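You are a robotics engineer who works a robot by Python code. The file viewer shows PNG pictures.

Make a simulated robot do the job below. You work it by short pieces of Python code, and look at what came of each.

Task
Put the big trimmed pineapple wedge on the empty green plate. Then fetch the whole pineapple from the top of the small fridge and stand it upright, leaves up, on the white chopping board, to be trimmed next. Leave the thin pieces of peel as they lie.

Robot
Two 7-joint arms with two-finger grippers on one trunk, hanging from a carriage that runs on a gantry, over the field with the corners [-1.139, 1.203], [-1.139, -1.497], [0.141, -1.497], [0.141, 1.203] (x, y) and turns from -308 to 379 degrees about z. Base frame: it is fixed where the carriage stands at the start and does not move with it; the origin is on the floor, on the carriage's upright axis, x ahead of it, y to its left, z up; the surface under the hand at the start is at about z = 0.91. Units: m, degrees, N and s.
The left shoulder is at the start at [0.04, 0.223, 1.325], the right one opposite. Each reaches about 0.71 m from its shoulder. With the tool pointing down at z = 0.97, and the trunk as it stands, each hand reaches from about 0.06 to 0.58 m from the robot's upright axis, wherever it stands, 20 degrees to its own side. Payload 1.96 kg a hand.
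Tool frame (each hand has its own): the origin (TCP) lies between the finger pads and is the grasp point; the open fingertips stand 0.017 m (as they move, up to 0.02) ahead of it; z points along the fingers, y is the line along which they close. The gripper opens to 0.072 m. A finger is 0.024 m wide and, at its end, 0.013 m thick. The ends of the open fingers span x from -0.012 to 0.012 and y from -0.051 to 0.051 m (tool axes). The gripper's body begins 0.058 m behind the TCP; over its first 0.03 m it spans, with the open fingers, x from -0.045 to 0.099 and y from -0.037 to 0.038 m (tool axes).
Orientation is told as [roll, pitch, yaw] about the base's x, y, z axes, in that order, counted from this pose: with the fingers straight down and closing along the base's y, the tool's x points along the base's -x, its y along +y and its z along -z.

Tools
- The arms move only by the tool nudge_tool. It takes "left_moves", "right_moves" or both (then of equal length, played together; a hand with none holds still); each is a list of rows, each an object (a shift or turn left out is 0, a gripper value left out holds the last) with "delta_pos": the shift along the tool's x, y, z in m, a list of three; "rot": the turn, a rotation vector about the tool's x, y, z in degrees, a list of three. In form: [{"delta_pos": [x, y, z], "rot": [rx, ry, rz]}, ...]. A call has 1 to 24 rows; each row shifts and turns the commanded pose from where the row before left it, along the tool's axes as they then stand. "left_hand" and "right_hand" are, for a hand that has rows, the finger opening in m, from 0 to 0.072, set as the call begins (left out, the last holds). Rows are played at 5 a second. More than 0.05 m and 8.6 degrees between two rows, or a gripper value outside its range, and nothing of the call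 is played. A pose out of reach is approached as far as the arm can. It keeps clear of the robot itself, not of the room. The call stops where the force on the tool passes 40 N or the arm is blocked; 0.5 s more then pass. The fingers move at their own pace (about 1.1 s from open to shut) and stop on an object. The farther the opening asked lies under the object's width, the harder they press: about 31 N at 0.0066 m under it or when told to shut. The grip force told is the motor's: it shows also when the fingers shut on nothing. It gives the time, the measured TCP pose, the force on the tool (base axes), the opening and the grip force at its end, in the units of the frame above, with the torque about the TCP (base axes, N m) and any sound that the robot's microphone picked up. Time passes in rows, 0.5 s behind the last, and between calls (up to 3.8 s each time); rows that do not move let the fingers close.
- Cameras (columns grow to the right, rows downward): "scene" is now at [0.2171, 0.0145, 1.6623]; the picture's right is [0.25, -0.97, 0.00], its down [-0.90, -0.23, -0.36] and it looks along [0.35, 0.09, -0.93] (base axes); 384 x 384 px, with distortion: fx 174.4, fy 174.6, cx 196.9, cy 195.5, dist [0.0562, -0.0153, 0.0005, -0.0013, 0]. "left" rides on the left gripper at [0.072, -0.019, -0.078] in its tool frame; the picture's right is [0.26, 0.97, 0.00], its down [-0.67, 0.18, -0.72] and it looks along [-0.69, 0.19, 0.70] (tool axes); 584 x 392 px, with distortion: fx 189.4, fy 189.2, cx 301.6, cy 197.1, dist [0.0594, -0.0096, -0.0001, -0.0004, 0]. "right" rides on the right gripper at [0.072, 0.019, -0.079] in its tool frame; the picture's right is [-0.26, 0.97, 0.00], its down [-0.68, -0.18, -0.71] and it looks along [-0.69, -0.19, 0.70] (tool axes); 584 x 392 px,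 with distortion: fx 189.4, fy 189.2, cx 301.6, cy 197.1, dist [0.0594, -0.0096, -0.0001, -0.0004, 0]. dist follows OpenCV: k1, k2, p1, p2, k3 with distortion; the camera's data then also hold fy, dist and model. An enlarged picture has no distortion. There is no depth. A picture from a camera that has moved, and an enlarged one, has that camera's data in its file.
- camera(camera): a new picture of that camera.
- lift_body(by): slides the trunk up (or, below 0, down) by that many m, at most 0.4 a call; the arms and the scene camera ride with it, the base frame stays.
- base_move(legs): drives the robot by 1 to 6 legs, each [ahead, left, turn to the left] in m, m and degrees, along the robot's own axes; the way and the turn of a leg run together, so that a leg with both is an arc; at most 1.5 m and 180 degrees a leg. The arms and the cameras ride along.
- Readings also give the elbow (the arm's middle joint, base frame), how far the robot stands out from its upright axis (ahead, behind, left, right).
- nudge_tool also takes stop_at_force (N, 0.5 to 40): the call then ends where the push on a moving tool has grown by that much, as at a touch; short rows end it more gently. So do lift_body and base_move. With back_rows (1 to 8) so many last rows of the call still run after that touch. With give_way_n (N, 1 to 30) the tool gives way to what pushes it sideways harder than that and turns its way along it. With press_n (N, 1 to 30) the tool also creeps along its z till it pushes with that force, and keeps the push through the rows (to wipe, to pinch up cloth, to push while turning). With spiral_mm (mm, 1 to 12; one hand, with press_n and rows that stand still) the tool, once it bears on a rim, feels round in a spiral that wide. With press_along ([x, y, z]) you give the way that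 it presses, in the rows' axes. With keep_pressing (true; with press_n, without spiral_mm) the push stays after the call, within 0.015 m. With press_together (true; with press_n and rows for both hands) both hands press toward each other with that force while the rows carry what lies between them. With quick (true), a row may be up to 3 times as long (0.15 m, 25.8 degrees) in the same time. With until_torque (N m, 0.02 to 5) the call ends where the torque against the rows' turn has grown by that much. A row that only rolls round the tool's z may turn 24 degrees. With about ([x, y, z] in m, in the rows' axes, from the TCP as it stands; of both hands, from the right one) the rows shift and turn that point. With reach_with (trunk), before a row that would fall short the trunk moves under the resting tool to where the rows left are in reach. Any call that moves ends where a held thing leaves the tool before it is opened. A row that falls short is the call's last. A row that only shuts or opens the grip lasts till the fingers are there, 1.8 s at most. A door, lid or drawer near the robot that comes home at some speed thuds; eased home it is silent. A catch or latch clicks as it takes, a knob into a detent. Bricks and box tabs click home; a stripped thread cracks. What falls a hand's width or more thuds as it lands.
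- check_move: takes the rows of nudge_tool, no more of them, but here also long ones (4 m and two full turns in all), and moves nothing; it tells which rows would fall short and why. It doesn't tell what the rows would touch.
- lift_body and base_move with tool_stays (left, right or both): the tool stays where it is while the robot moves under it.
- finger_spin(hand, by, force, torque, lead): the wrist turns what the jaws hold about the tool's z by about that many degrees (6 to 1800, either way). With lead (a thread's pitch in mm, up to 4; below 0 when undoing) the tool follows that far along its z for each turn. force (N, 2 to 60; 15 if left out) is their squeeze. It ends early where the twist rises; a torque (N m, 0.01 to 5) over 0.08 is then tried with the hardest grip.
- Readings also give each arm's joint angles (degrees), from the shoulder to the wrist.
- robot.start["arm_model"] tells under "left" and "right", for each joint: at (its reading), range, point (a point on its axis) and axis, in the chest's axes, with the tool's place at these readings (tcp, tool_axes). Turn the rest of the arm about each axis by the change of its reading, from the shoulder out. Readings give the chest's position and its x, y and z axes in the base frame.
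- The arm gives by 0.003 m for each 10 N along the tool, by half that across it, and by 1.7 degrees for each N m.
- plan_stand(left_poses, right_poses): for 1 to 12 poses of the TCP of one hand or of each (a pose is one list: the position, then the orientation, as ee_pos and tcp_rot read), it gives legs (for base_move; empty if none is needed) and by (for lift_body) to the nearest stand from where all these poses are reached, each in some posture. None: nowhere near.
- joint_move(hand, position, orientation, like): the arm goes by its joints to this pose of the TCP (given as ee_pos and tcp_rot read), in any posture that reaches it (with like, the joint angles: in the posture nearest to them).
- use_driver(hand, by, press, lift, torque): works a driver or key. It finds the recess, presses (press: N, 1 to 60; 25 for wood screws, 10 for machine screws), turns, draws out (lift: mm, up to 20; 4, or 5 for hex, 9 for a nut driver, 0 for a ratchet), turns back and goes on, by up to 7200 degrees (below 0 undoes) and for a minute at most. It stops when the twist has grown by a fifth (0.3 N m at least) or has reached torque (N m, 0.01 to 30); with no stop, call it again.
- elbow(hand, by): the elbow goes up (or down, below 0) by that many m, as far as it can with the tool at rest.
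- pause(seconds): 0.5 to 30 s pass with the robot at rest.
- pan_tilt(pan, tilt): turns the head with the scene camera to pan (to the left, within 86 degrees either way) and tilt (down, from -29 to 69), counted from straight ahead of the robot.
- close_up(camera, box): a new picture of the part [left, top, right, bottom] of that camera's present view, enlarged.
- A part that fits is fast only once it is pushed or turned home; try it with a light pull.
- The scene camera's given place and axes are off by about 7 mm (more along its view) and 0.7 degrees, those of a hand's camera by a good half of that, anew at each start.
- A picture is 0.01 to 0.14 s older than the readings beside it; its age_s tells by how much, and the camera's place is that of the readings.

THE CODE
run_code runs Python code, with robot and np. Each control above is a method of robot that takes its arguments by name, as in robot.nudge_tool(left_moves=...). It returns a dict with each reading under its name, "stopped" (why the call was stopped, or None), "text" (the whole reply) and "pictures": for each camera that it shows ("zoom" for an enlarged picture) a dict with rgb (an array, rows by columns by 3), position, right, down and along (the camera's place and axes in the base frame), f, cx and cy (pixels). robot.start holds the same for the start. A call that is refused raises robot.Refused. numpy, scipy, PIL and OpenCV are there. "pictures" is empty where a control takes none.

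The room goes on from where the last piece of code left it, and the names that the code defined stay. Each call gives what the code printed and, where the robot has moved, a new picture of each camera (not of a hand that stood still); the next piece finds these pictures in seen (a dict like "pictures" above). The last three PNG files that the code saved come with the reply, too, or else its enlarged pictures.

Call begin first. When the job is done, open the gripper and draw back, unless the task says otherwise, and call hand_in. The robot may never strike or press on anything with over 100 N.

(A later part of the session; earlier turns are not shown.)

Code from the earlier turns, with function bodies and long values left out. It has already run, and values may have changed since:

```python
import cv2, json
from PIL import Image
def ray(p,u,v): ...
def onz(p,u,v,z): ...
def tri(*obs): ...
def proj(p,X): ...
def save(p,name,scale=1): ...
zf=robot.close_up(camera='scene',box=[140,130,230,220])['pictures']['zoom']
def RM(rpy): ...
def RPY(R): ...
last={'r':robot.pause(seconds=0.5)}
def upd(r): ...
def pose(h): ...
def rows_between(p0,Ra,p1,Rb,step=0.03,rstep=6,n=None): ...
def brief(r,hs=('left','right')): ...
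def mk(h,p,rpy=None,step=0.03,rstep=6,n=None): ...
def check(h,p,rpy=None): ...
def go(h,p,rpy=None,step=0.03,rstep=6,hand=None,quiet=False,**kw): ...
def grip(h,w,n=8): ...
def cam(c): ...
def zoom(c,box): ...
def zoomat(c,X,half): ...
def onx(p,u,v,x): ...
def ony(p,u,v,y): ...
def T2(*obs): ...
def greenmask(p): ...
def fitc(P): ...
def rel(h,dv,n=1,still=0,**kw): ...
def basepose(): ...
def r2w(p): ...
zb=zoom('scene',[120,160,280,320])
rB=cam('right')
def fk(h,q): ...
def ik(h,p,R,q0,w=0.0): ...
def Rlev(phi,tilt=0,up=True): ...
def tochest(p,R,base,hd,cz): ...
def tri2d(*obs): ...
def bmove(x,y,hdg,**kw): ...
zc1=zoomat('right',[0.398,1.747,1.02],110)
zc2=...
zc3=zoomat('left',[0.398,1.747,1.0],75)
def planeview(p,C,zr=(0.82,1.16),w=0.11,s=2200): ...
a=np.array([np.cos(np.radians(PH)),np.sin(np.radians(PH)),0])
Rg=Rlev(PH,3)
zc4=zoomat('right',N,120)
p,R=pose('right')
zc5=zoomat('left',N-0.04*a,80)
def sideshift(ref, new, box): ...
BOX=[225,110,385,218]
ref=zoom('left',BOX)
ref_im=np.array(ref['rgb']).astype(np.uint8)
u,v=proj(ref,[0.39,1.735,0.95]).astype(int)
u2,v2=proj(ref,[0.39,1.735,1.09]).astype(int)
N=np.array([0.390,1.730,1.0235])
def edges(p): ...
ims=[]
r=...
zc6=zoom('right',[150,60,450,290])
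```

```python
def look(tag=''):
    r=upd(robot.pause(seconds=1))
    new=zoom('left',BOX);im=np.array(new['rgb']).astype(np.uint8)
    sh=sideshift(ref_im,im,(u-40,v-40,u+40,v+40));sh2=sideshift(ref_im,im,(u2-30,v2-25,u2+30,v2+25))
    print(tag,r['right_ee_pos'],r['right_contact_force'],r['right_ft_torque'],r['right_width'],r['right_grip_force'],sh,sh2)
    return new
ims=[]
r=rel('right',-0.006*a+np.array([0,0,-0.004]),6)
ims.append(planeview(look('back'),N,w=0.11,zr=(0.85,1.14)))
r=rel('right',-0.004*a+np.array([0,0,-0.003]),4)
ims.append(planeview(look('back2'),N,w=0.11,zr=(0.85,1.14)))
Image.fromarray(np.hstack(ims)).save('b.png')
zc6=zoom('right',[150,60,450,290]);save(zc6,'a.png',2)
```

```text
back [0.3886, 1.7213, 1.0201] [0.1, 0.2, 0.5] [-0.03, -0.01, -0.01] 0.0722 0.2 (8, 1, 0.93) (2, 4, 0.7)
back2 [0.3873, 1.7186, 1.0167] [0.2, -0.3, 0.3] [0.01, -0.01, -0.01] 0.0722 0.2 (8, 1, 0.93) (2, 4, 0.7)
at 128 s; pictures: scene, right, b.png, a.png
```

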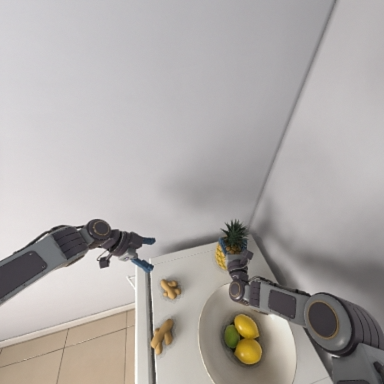

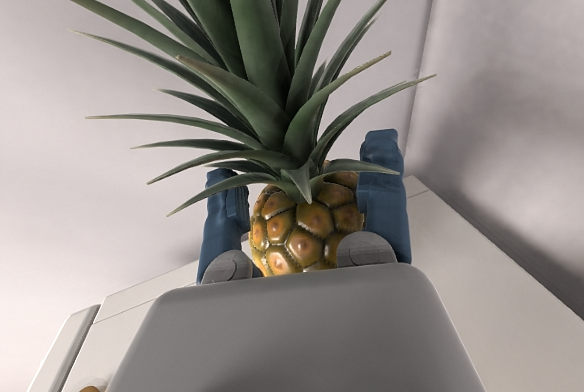

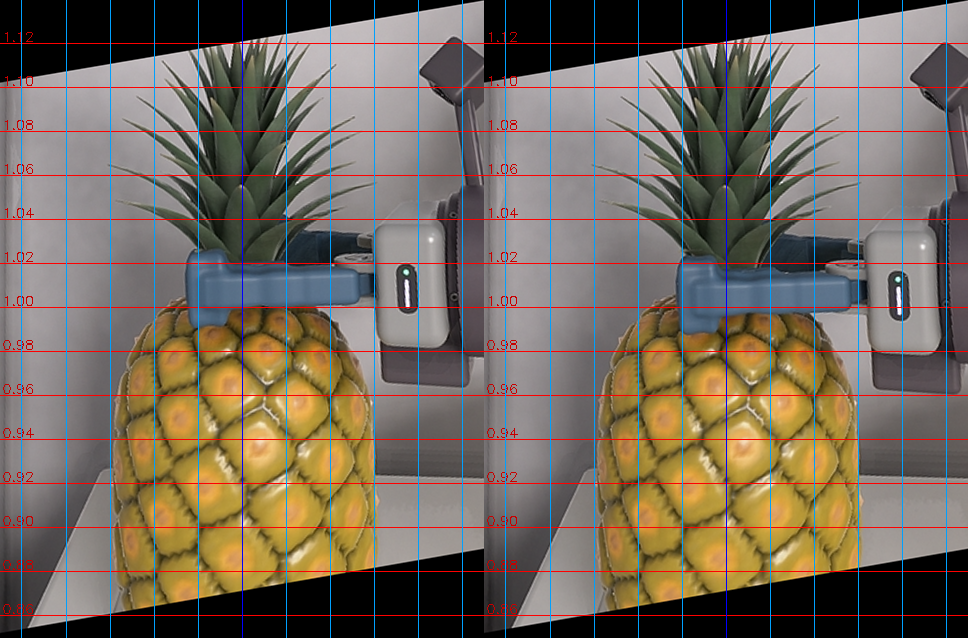

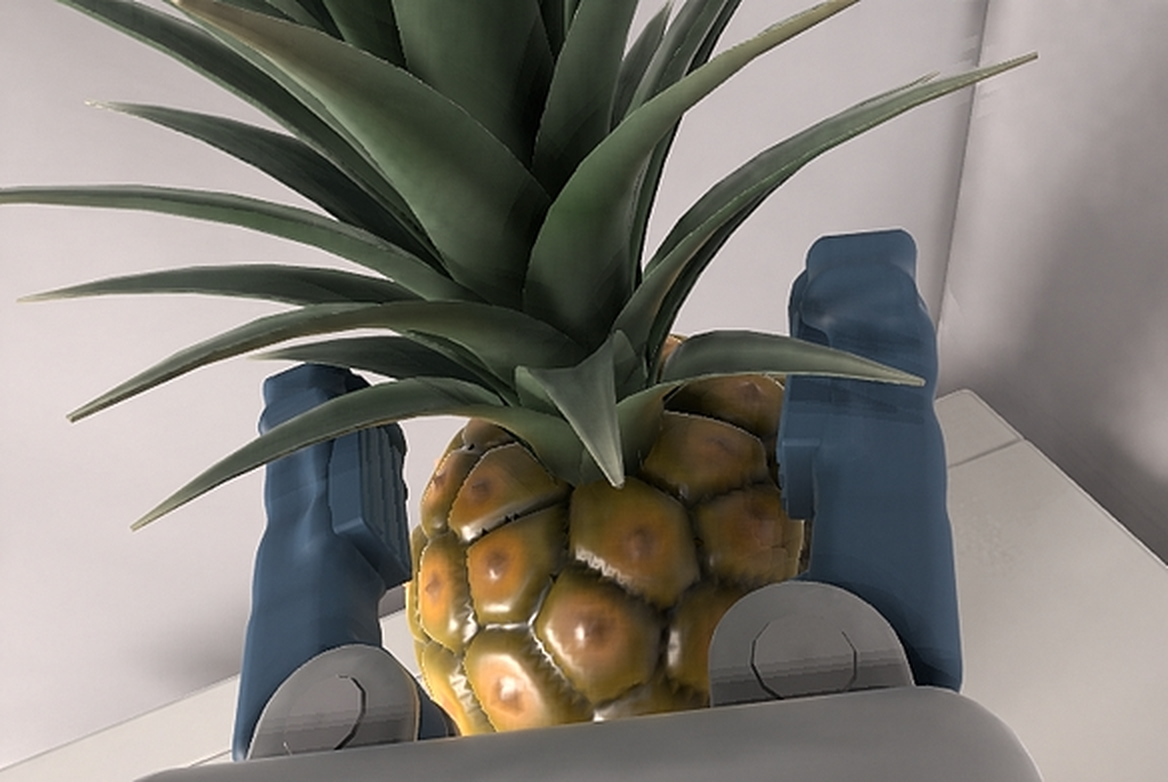

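```python
p,R=pose('right')
for uv in[(530,440),(665,425),(597,450)]:
    P=onz(zc6,uv[0]/2,uv[1]/2,1.008);print(P,R.T@(P-p))
ims=[]
for i in range(3):
    r=rel('right',0.004*a+np.array([-0.0006,0.00015,0]),2,stop_at_force=2.5)
    if r['stopped']: print(r['stopped'])
    new=look(i);ims.append(planeview(new,N,w=0.11,zr=(0.85,1.14)))
    if r['stopped'] or abs(last['r']['right_contact_force'][2])>2: break
Image.fromarray(np.hstack(ims)).save('b.png')
zc6=zoom('right',[150,60,450,290]);save(zc6,'a.png',2)
```

```text
[0.3778 1.7327 1.008 ] [-0.0082 -0.0127  0.0117]
[0.4017 1.7232 1.008 ] [-0.0083  0.0128  0.0086]
[0.3888 1.7237 1.008 ] [-0.0084  0.0002  0.0058]
0 [0.3858, 1.7216, 1.0164] [-0.4, -0.6, 0.0] [0.02, -0.01, -0.03] 0.0722 0.1 (8, 1, 0.93) (2, 4, 0.7)
1 [0.3876, 1.7256, 1.0169] [0.1, 0.0, -0.3] [-0.05, -0.01, 0.02] 0.0722 0.0 (8, 1, 0.93) (2, 4, 0.7)
2 [0.3894, 1.7295, 1.0175] [0.8, 0.0, 0.3] [0.03, 0.0, -0.01] 0.0722 0.0 (8, 1, 0.93) (2, 4, 0.7)
at 134 s; pictures: scene, right, b.png, a.png
```

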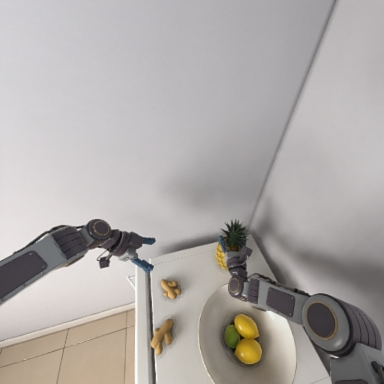

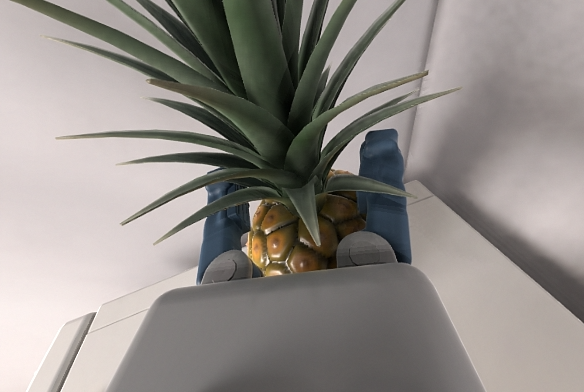

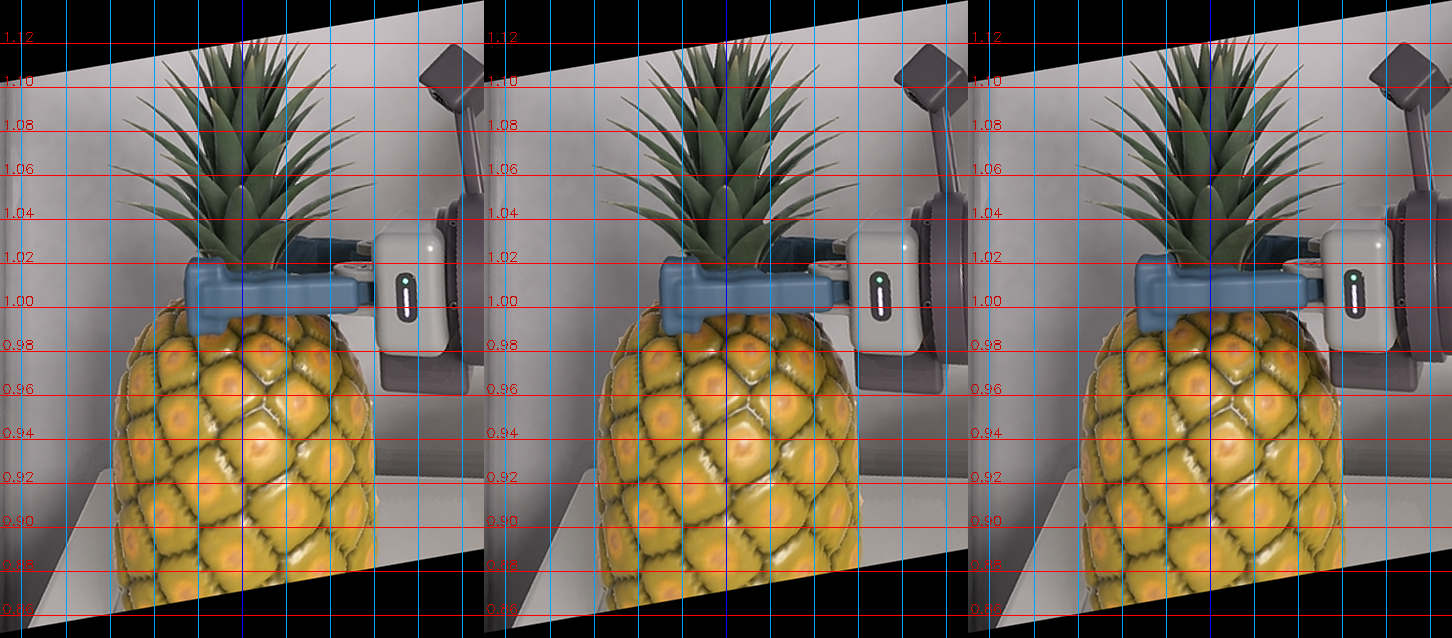

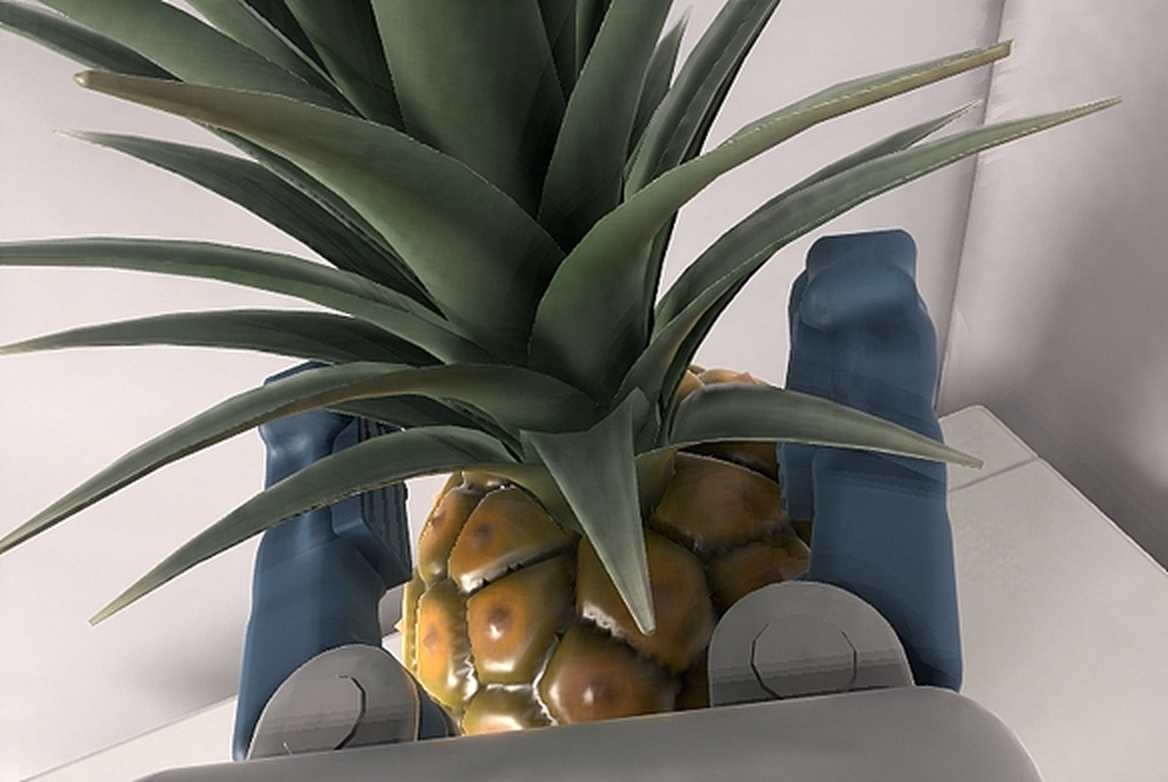

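```python
r=rel('right',0.002*a,2,stop_at_force=2.5);look('in')
ims=[]
def gq(h,w,n=4): return upd(robot.nudge_tool(**{h+'_moves':[{'delta_pos':[0,0,0],'rot':[0,0,0]}]*n,h+'_hand':w}))
for w in(0.062,0.054,0.046,0.040):
    r=gq('right',w)
    new=look(w);ims.append(planeview(new,N,w=0.09,zr=(0.85,1.14)))
    if np.linalg.norm(last['r']['right_contact_force'])>6 or last['r']['right_grip_force']>8: break
Image.fromarray(np.hstack(ims)).save('b.png')
zc6=zoom('right',[150,60,450,290]);save(zc6,'a.png',2)
```

```text
in [0.3891, 1.7302, 1.0172] [-0.8, 0.8, 0.4] [0.01, -0.02, 0.04] 0.0722 0.0 (8, 1, 0.93) (2, 4, 0.7)
0.062 [0.389, 1.7302, 1.0172] [-0.4, -0.2, 0.1] [-0.01, 0.01, -0.04] 0.0619 0.1 (8, 1, 0.93) (2, 4, 0.7)
0.054 [0.3892, 1.73, 1.016] [0.3, 0.2, -0.3] [-0.03, -0.09, 0.0] 0.0552 3.4 (8, 2, 0.94) (2, 4, 0.7)
0.046 [0.3884, 1.7291, 1.0147] [0.9, -1.1, -3.3] [-0.07, -0.3, 0.02] 0.0484 9.7 (13, 5, 0.89) (3, 7, 0.68)
at 143 s; pictures: scene, right, b.png, a.png
```

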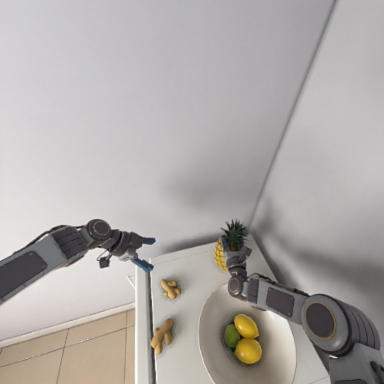

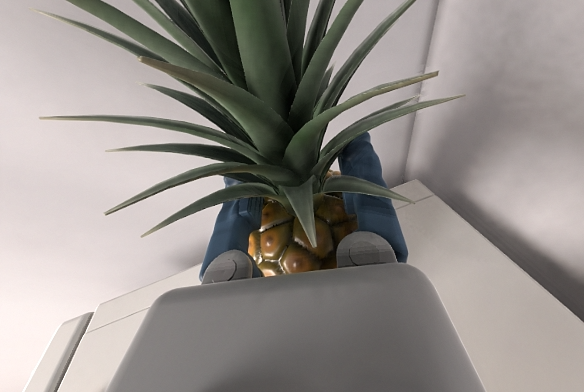

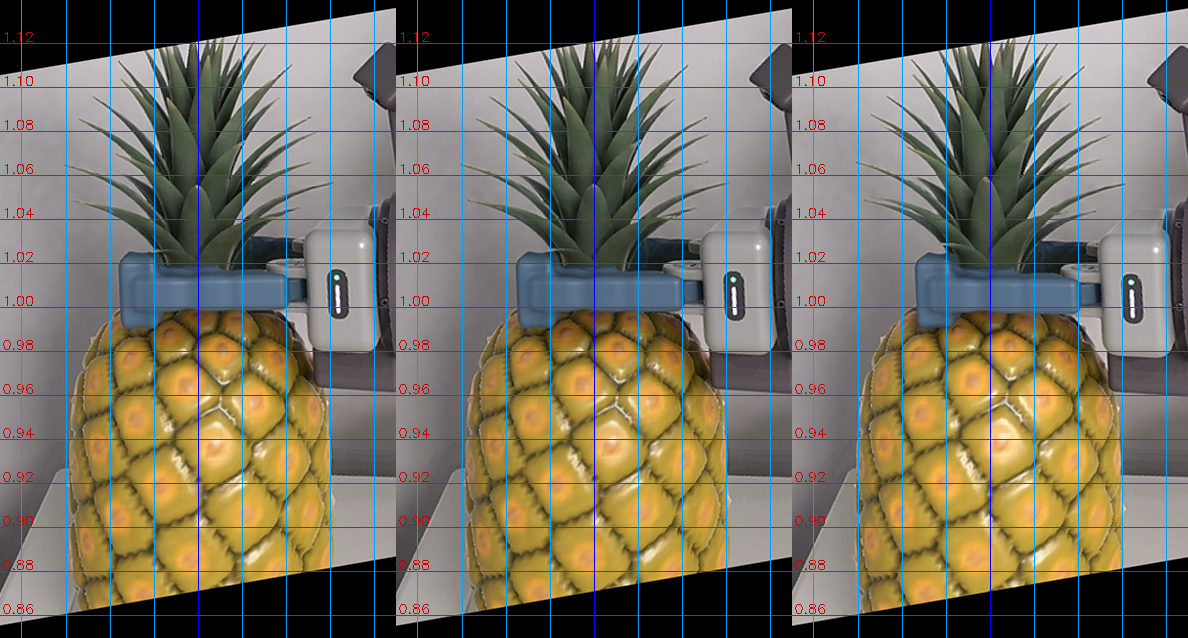

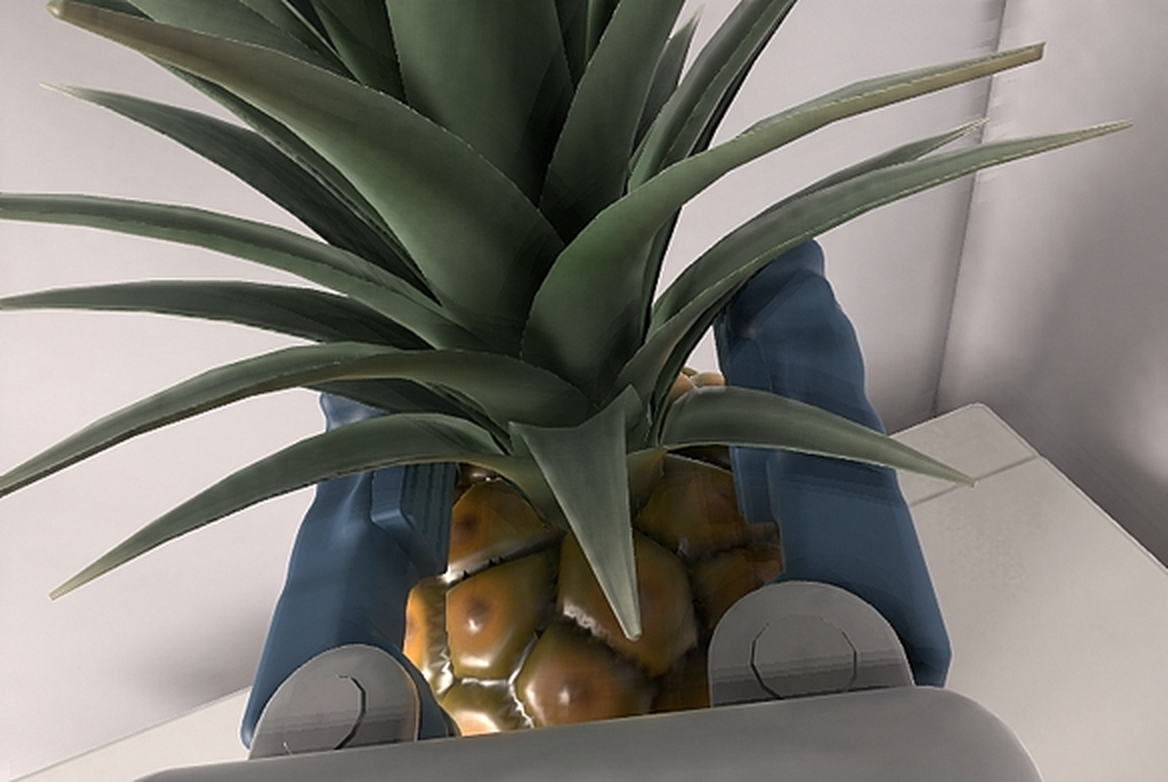

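```python
ims=[]
for w in(0.040,0.033,0.0):
    r=gq('right',w,5)
    new=look(w);ims.append(planeview(new,N,w=0.09,zr=(0.85,1.14)))
    if np.linalg.norm(last['r']['right_contact_force'])>20: break
brief(last['r'],('right',))
Image.fromarray(np.hstack(ims)).save('b.png')
zc6=zoom('right',[150,60,450,290]);save(zc6,'a.png',2)
```

```text
0.04 [0.3886, 1.7291, 1.0147] [0.3, -0.6, -5.0] [0.0, -0.22, 0.0] 0.0474 27.2 (13, 6, 0.88) (3, 8, 0.68)
0.033 [0.3886, 1.7291, 1.0147] [0.1, -0.3, -3.8] [0.01, -0.26, -0.01] 0.0474 26.6 (13, 6, 0.88) (3, 8, 0.68)
0.0 [0.3886, 1.7291, 1.0146] [0.9, -0.6, -4.0] [0.0, -0.26, -0.02] 0.0474 27.2 (14, 6, 0.87) (3, 8, 0.68)
t 150.0 stopped: None | base [0.095, 1.1885, 75.3] chest [0.0967, 1.1897, 1.2598]
  right [0.3886, 1.7291, 1.0146] [-1.0, 87.2, -105.9] F [0.9, -0.6, -4.0] T [0.0, -0.26, -0.02] w 0.0474 g 27.2 
     q [91.0, 10.0, 26.3, 74.1, -17.5, 65.2, 137.0] el [0.4191, 1.4152, 1.239]
at 150 s; pictures: scene, b.png, a.png
```

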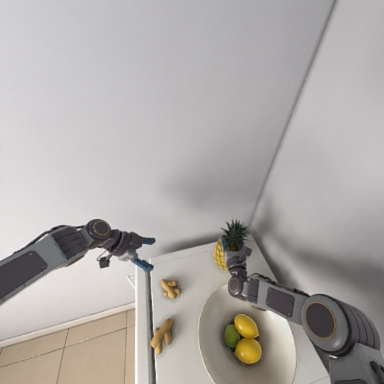

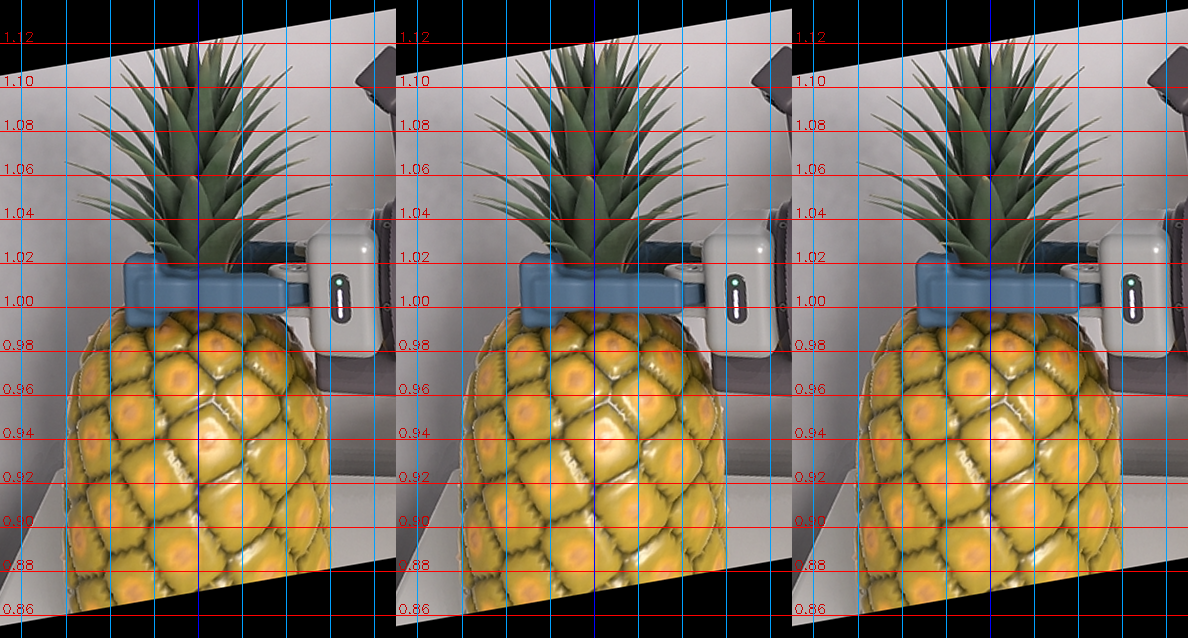

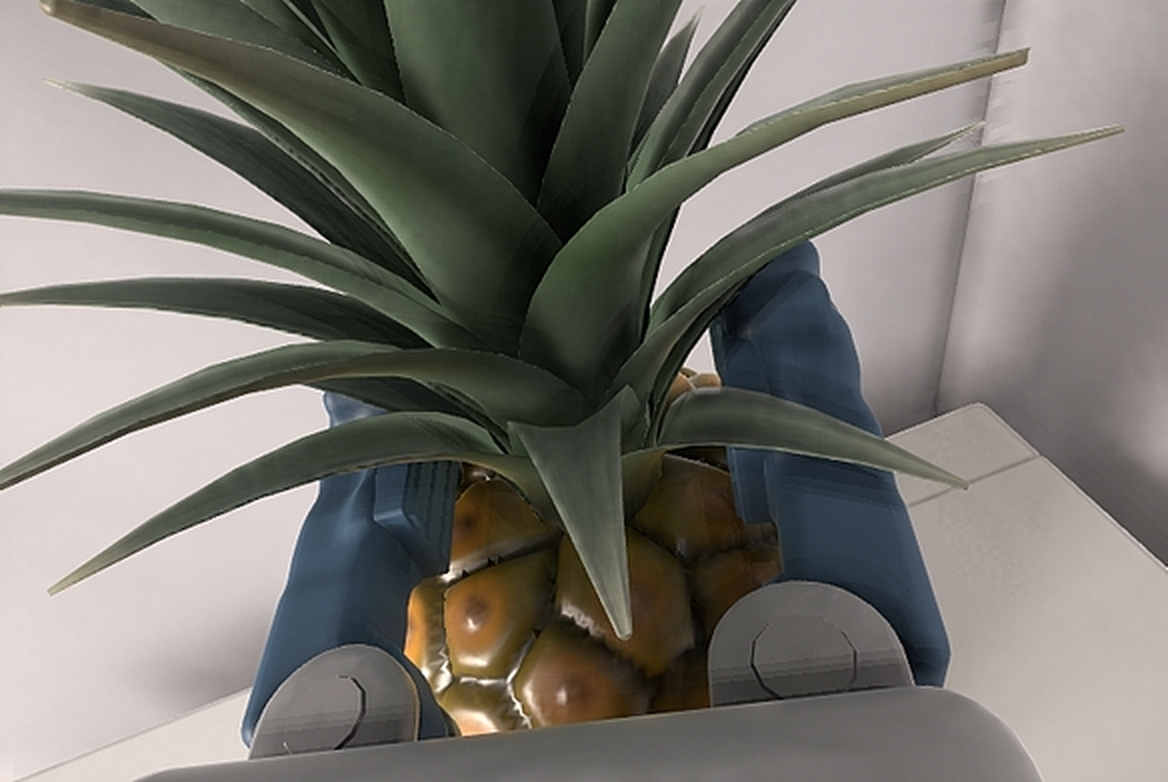

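```python
Z0=pose('right')[0][2]
RB=[150,60,450,290]
h0=zoom('right',RB)
r=rel('right',[0,0,0.014],14)
look('lift');h1=zoom('right',RB)
r=upd(robot.pause(seconds=5));look('wait');h2=zoom('right',RB)
def hshift(p,q):
    A=np.array(p['rgb']).astype(np.uint8);B=np.array(q['rgb']).astype(np.uint8)
    return sideshift(A,B,(230,285,340,350)),sideshift(A,B,(200,40,330,160))
print(hshift(h0,h1),hshift(h1,h2))
save(h2,'a.png',2)
Image.fromarray(planeview(zoomat('left',[0.39,1.73,0.97],90),N,w=0.15,zr=(0.8,1.16))).save('b.png')
```

```text
lift [0.3898, 1.732, 1.0296] [0.8, 0.6, -13.5] [0.04, -0.1, 0.01] 0.0474 26.3 (2, -13, 0.58) (2, 25, 0.57)
wait [0.3898, 1.732, 1.0296] [-0.7, 0.4, -13.7] [0.0, -0.05, -0.01] 0.0474 26.3 (2, -13, 0.58) (2, 25, 0.57)
((0, 0, 0.99), (0, -1, 0.96)) ((0, 0, 1.0), (0, 0, 0.99))
at 161 s; pictures: scene, right, a.png, b.png
```

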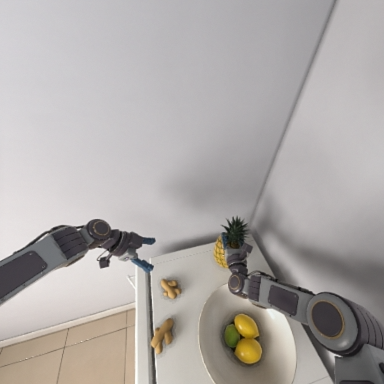

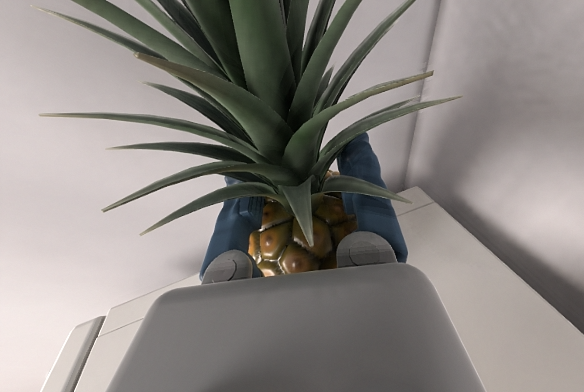

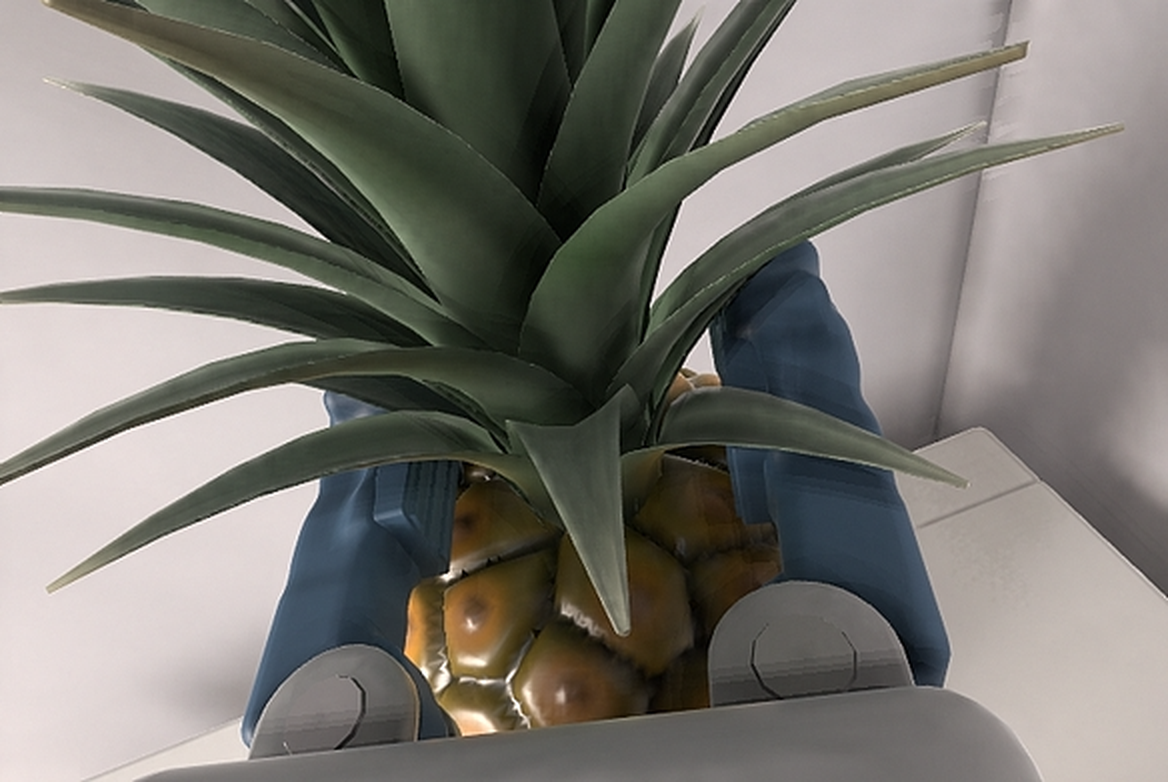

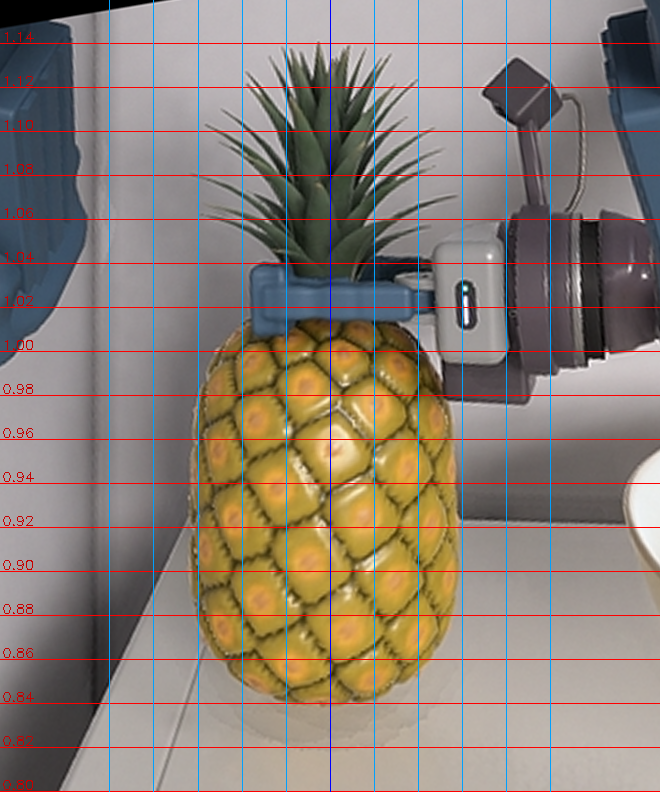

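```python
print('pot knob',tri((rB,230,118),(zf,528/2,468/2)))
r=upd(robot.lift_body(by=0.22));brief(r)
h=zoom('right',RB);print(hshift(h2,h),r['trunk travel left (down, up)'])
if not r['stopped']:
    r=bmove(-0.05,1.10,75.3)
    h=zoom('right',RB);print(hshift(h2,h))
```

```text
pot knob (array([0.3776, 1.0637, 1.0959]), [0.004841800263189258, 0.004841800263189284])
t 164.1 stopped: None | base [0.095, 1.1885, 75.3] chest [0.096, 1.1886, 1.4773]
  left [0.0794, 1.7097, 1.319] [0.0, -39.9, -8.0] F [0.2, 0.0, 0.0] T [0.0, 0.01, 0.02] w 0.0716 g 0.1 
     q [120.8, 29.2, 31.6, 78.7, 2.5, -47.9, -91.9] el [-0.1642, 1.5243, 1.5782]
  right [0.3895, 1.7327, 1.2485] [-6.2, 87.1, -111.0] F [-0.5, -0.4, -13.7] T [0.06, -0.11, -0.02] w 0.0474 g 26.2 
     q [93.6, 11.4, 27.8, 76.6, -16.4, 64.5, 136.3] el [0.425, 1.4124, 1.4701]
((0, 0, 0.98), (0, -1, 0.89)) [-0.803, 0.037]
t 165.8 stopped: None | base [-0.0489, 1.1015, 75.3] chest [-0.0472, 1.102, 1.4773]
  left [-0.0655, 1.6223, 1.3204] [0.0, -39.9, -8.0] F [0.1, -0.6, 0.7] T [0.01, -0.02, 0.0] w 0.0716 g 0.0 
     q [120.9, 29.3, 31.6, 78.8, 2.5, -47.8, -91.8] el [-0.3115, 1.4367, 1.578]
  right [0.2448, 1.6456, 1.2504] [-6.3, 87.2, -111.0] F [0.0, -0.5, -12.8] T [0.03, -0.08, -0.03] w 0.0474 g 25.8 
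     q [93.6, 11.3, 27.8, 76.6, -16.4, 64.6, 136.4] el [0.2804, 1.3262, 1.4659]
((-2, 0, 0.91), (0, -4, 0.76))
at 166 s; pictures: scene, right, left, 241_zoom.png, 243_zoom.png
```

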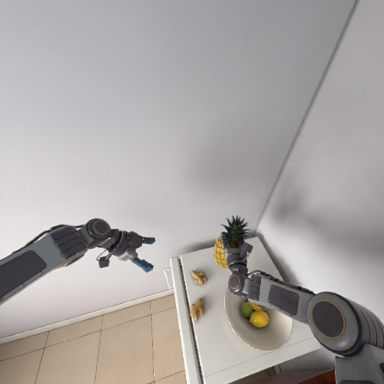

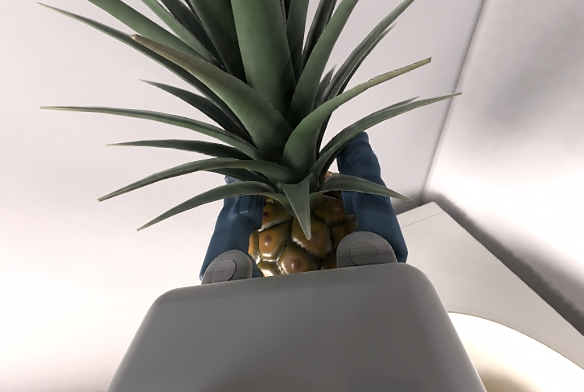

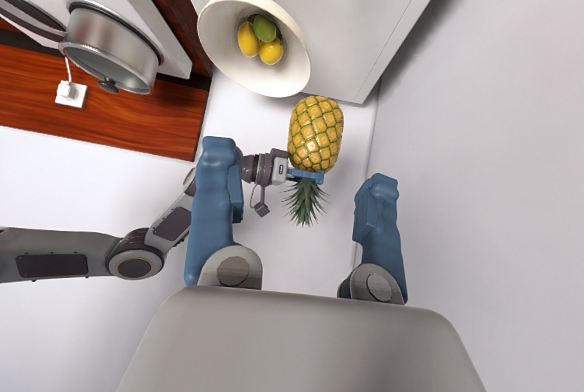

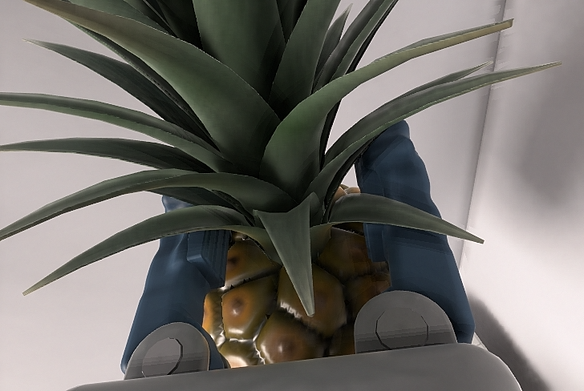

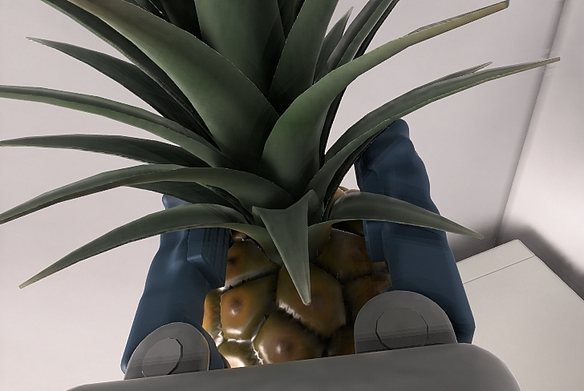

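```python
print('pot knob',tri((rB,230,118),(seen['left'],108,89)))
h3=zoom('right',RB)
r=bmove(-0.30,1.0,75.3,stop_at_force=15)
h=zoom('right',RB);print(hshift(h3,h));save(h,'a.png',1)
```

```text
pot knob (array([0.3849, 1.0646, 1.0781]), [0.0028841395145880635, 0.0028841395145881264])
t 171.8 stopped: None | base [-0.2925, 0.9946, 75.4] chest [-0.2971, 0.9956, 1.4762]
  left [-0.3129, 1.515, 1.3201] [0.1, -39.9, -7.8] F [0.2, -0.5, -0.6] T [0.05, -0.02, -0.01] w 0.0716 g 0.0 
     q [120.9, 29.3, 31.6, 78.8, 2.5, -47.8, -91.8] el [-0.5555, 1.3277, 1.5773]
  right [-0.0042, 1.5408, 1.2495] [-5.9, 87.2, -110.6] F [0.9, 0.1, -13.9] T [0.07, -0.09, 0.03] w 0.0467 g 25.6 
     q [93.7, 11.4, 27.8, 76.6, -16.4, 64.6, 136.3] el [0.0313, 1.2171, 1.4662]
((0, 0, 0.99), (0, 0, 0.98))
at 172 s; pictures: scene, right, left, a.png
```

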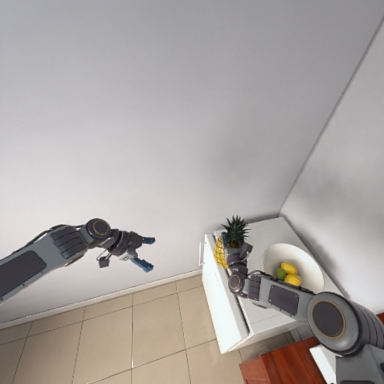

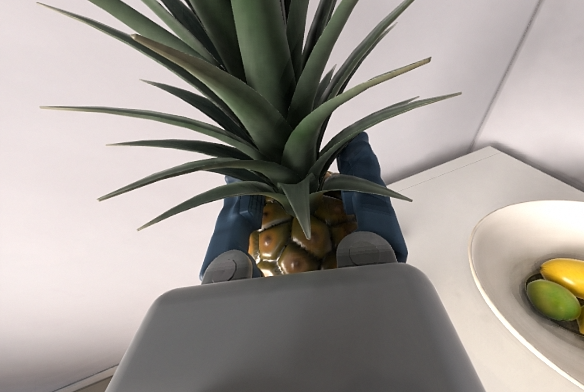

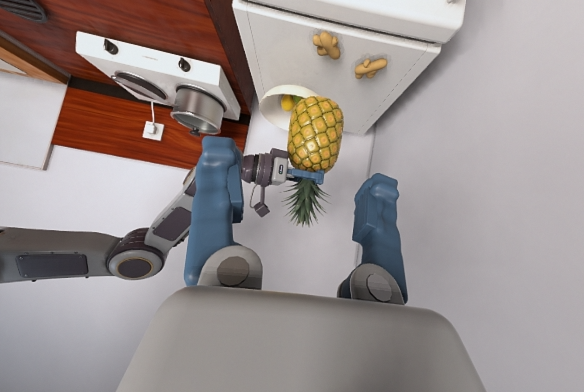

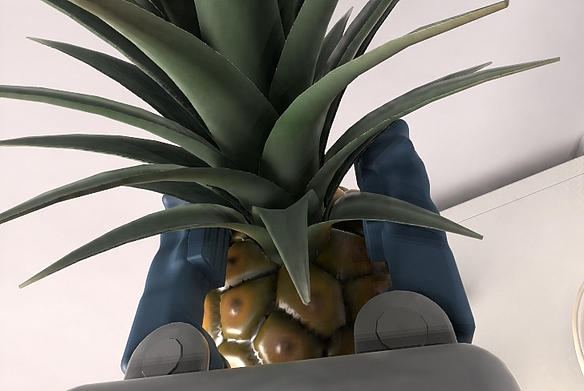

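```python
r=bmove(-0.30,0.32,75.4,stop_at_force=15)
h=zoom('right',RB);print(hshift(h3,h))
if not r['stopped']:
    r=upd(robot.base_move(legs=[[0,0,-40]],stop_at_force=15));brief(r)
    h=zoom('right',RB);print(hshift(h3,h))
save(h,'a.png',1)
```

```text
t 185.4 stopped: None | base [-0.3014, 0.3412, 75.7] chest [-0.3007, 0.3408, 1.4766]
  left [-0.3206, 0.8622, 1.3207] [0.0, -39.7, -7.4] F [-1.2, 0.2, -0.7] T [0.0, -0.04, 0.0] w 0.0716 g 0.0 
     q [120.9, 29.3, 31.6, 78.8, 2.6, -47.8, -91.8] el [-0.564, 0.6685, 1.5805]
  right [-0.0114, 0.8881, 1.25] [-6.0, 87.1, -110.3] F [-0.5, 0.9, -12.7] T [0.05, -0.09, -0.04] w 0.0467 g 25.5 
     q [93.7, 11.4, 27.8, 76.6, -16.4, 64.6, 136.3] el [0.0273, 0.566, 1.4684]
((0, 0, 0.85), (0, -1, 0.88))
t 191.4 stopped: None | base [-0.3035, 0.339, 35.9] chest [-0.301, 0.3411, 1.4766]
  left [0.0154, 0.7555, 1.3205] [0.0, -39.7, -47.1] F [0.3, -0.6, 0.2] T [-0.03, 0.01, 0.01] w 0.0716 g 0.0 
     q [120.9, 29.2, 31.6, 78.8, 2.6, -47.9, -91.8] el [-0.2948, 0.7667, 1.5777]
  right [0.2706, 0.5776, 1.2494] [-5.7, 87.1, -149.6] F [0.5, -1.4, -12.9] T [-0.04, -0.11, -0.01] w 0.0467 g 25.6 
     q [93.7, 11.3, 27.8, 76.6, -16.4, 64.6, 136.3] el [0.0941, 0.3072, 1.4683]
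((-1, 0, 0.73), (0, -1, 0.88))
at 191 s; pictures: scene, right, left, a.png
```

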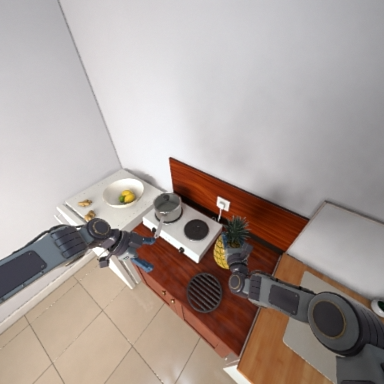

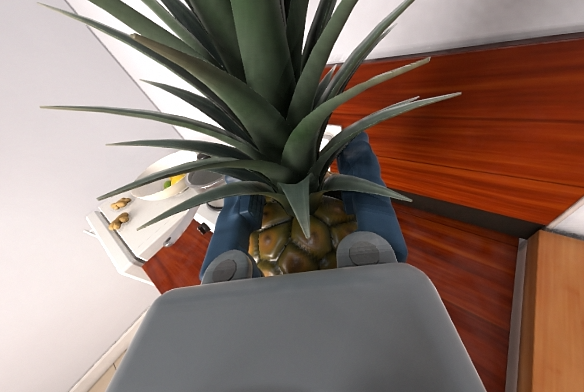

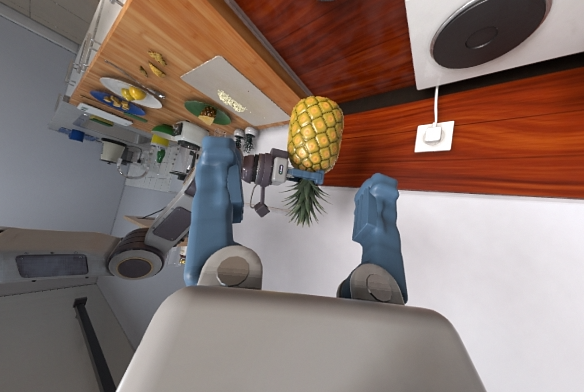

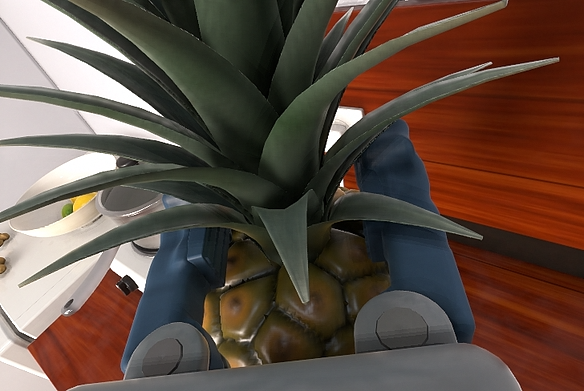

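```python
r=upd(robot.base_move(legs=[[0,0,-35.9]],stop_at_force=15));brief(r)
h=zoom('right',RB);print(hshift(h3,h))
for nm,(uu,vv) in dict(FL=(228,95),FR=(476,157),NR=(375,548),NL=(85,457),heap1=(290,392),heap2=(306,335),heap3=(333,268)).items():
    print(nm,onz(zb,uu/2,vv/2,0.916))
lD=cam('left');save(lD,'a.png',2)
```

```text
t 196.8 stopped: None | base [-0.2993, 0.3441, 0.1] chest [-0.3003, 0.3428, 1.4773]
  left [0.1972, 0.4941, 1.3208] [0.0, -39.7, -82.9] F [0.1, -0.4, 1.0] T [-0.01, -0.01, -0.01] w 0.0716 g 0.0 
     q [120.9, 29.2, 31.6, 78.8, 2.6, -47.9, -91.8] el [-0.0463, 0.683, 1.5767]
  right [0.3006, 0.2017, 1.2505] [-5.7, 87.1, 174.8] F [0.3, -0.6, -12.4] T [-0.05, -0.03, -0.01] w 0.0467 g 24.9 
     q [93.7, 11.3, 27.7, 76.6, -16.4, 64.6, 136.3] el [0.0015, 0.085, 1.4684]
((-1, -1, 0.35), (0, 0, 0.7))
FL [0.5476 0.2428 0.916 ]
FR [ 0.5435 -0.0073  0.916 ]
NR [0.1874 0.0021 0.916 ]
NL [0.1947 0.2551 0.916 ]
heap1 [0.2886 0.1034 0.916 ]
heap2 [0.3393 0.1035 0.916 ]
heap3 [0.4041 0.0964 0.916 ]
at 197 s; pictures: scene, right, left, a.png
```

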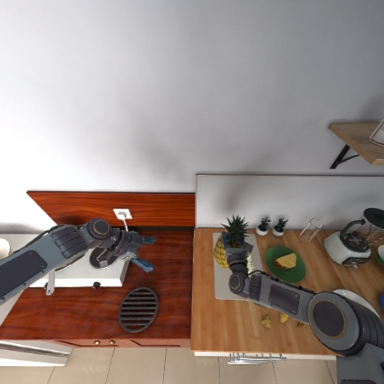

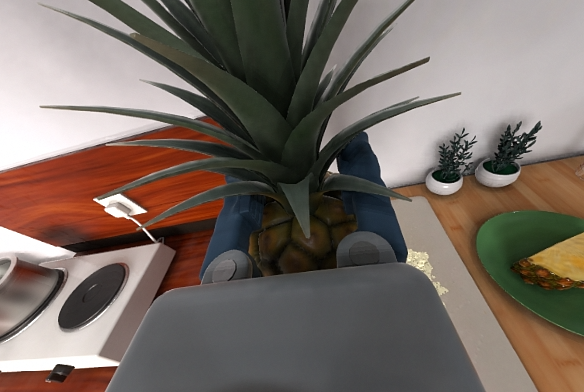

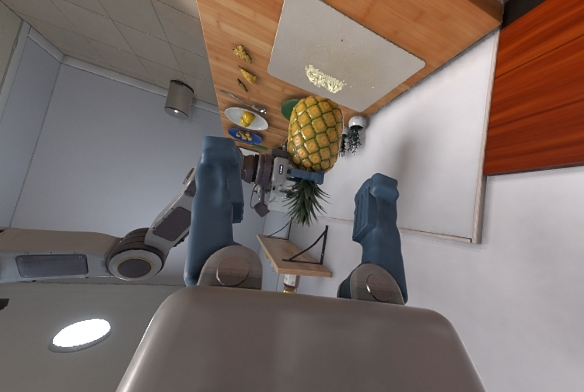

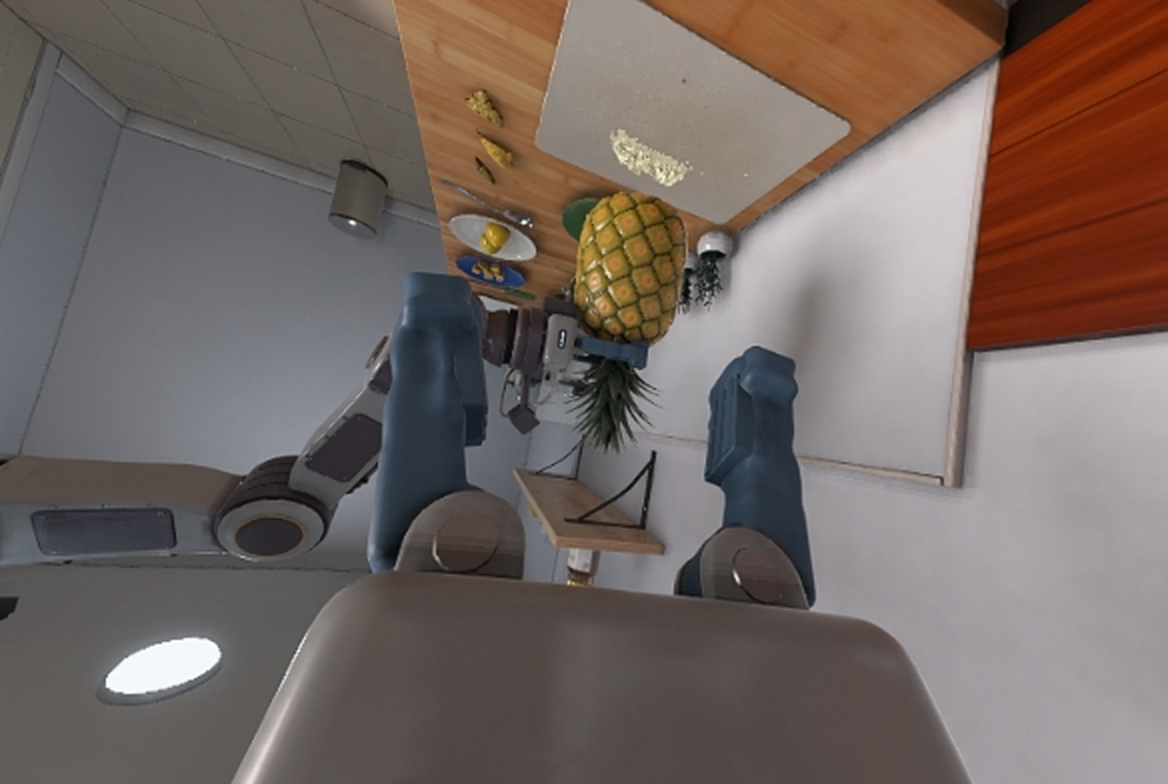

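```python
p,R=pose('right');o,hd=basepose()
r=bmove(o[0]+0.365-p[0],o[1]+0.168-p[1],hd,stop_at_force=15)
r=upd(robot.lift_body(by=-0.115,stop_at_force=8));brief(r)
p,R=pose('right')
zp=zoomat('left',p+[0,0,-0.06],105)
Image.fromarray(planeview(zp,p,w=0.16,zr=(0.88,1.28),s=2000)).save('b.png')
save(zoomat('scene',p+[0,0,-0.1],45),'a.png',2)
```

```text
t 198.9 stopped: None | base [-0.2384, 0.3087, 0.2] chest [-0.2375, 0.3097, 1.4782]
  left [0.2615, 0.4613, 1.3215] [0.0, -39.7, -82.9] F [-0.4, 0.2, 0.3] T [0.03, 0.0, -0.01] w 0.0716 g 0.0 
     q [120.9, 29.2, 31.6, 78.8, 2.6, -47.9, -91.8] el [0.0156, 0.6493, 1.5764]
  right [0.3649, 0.1696, 1.2504] [-6.7, 87.2, 173.7] F [0.1, -0.1, -14.0] T [-0.09, -0.04, -0.01] w 0.0467 g 24.6 
     q [93.7, 11.3, 27.8, 76.6, -16.4, 64.6, 136.4] el [0.0656, 0.0517, 1.4681]
t 206.6 stopped: None | base [-0.2384, 0.3086, 0.2] chest [-0.2372, 0.3089, 1.3652]
  left [0.2622, 0.4611, 1.2048] [0.0, -39.7, -82.9] F [-0.1, 0.1, 0.2] T [0.03, -0.03, -0.03] w 0.0716 g 0.1 
     q [120.4, 29.4, 32.1, 78.6, 3.2, -47.7, -92.5] el [0.017, 0.6501, 1.4655]
  right [0.3642, 0.1693, 1.1349] [-6.2, 87.1, 174.1] F [0.7, -0.3, -13.1] T [-0.06, -0.08, -0.01] w 0.0467 g 25.0 
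     q [93.2, 11.1, 27.6, 76.2, -16.6, 64.7, 136.4] el [0.0651, 0.05, 1.3593]
at 207 s; pictures: scene, right, left, b.png, a.png
```

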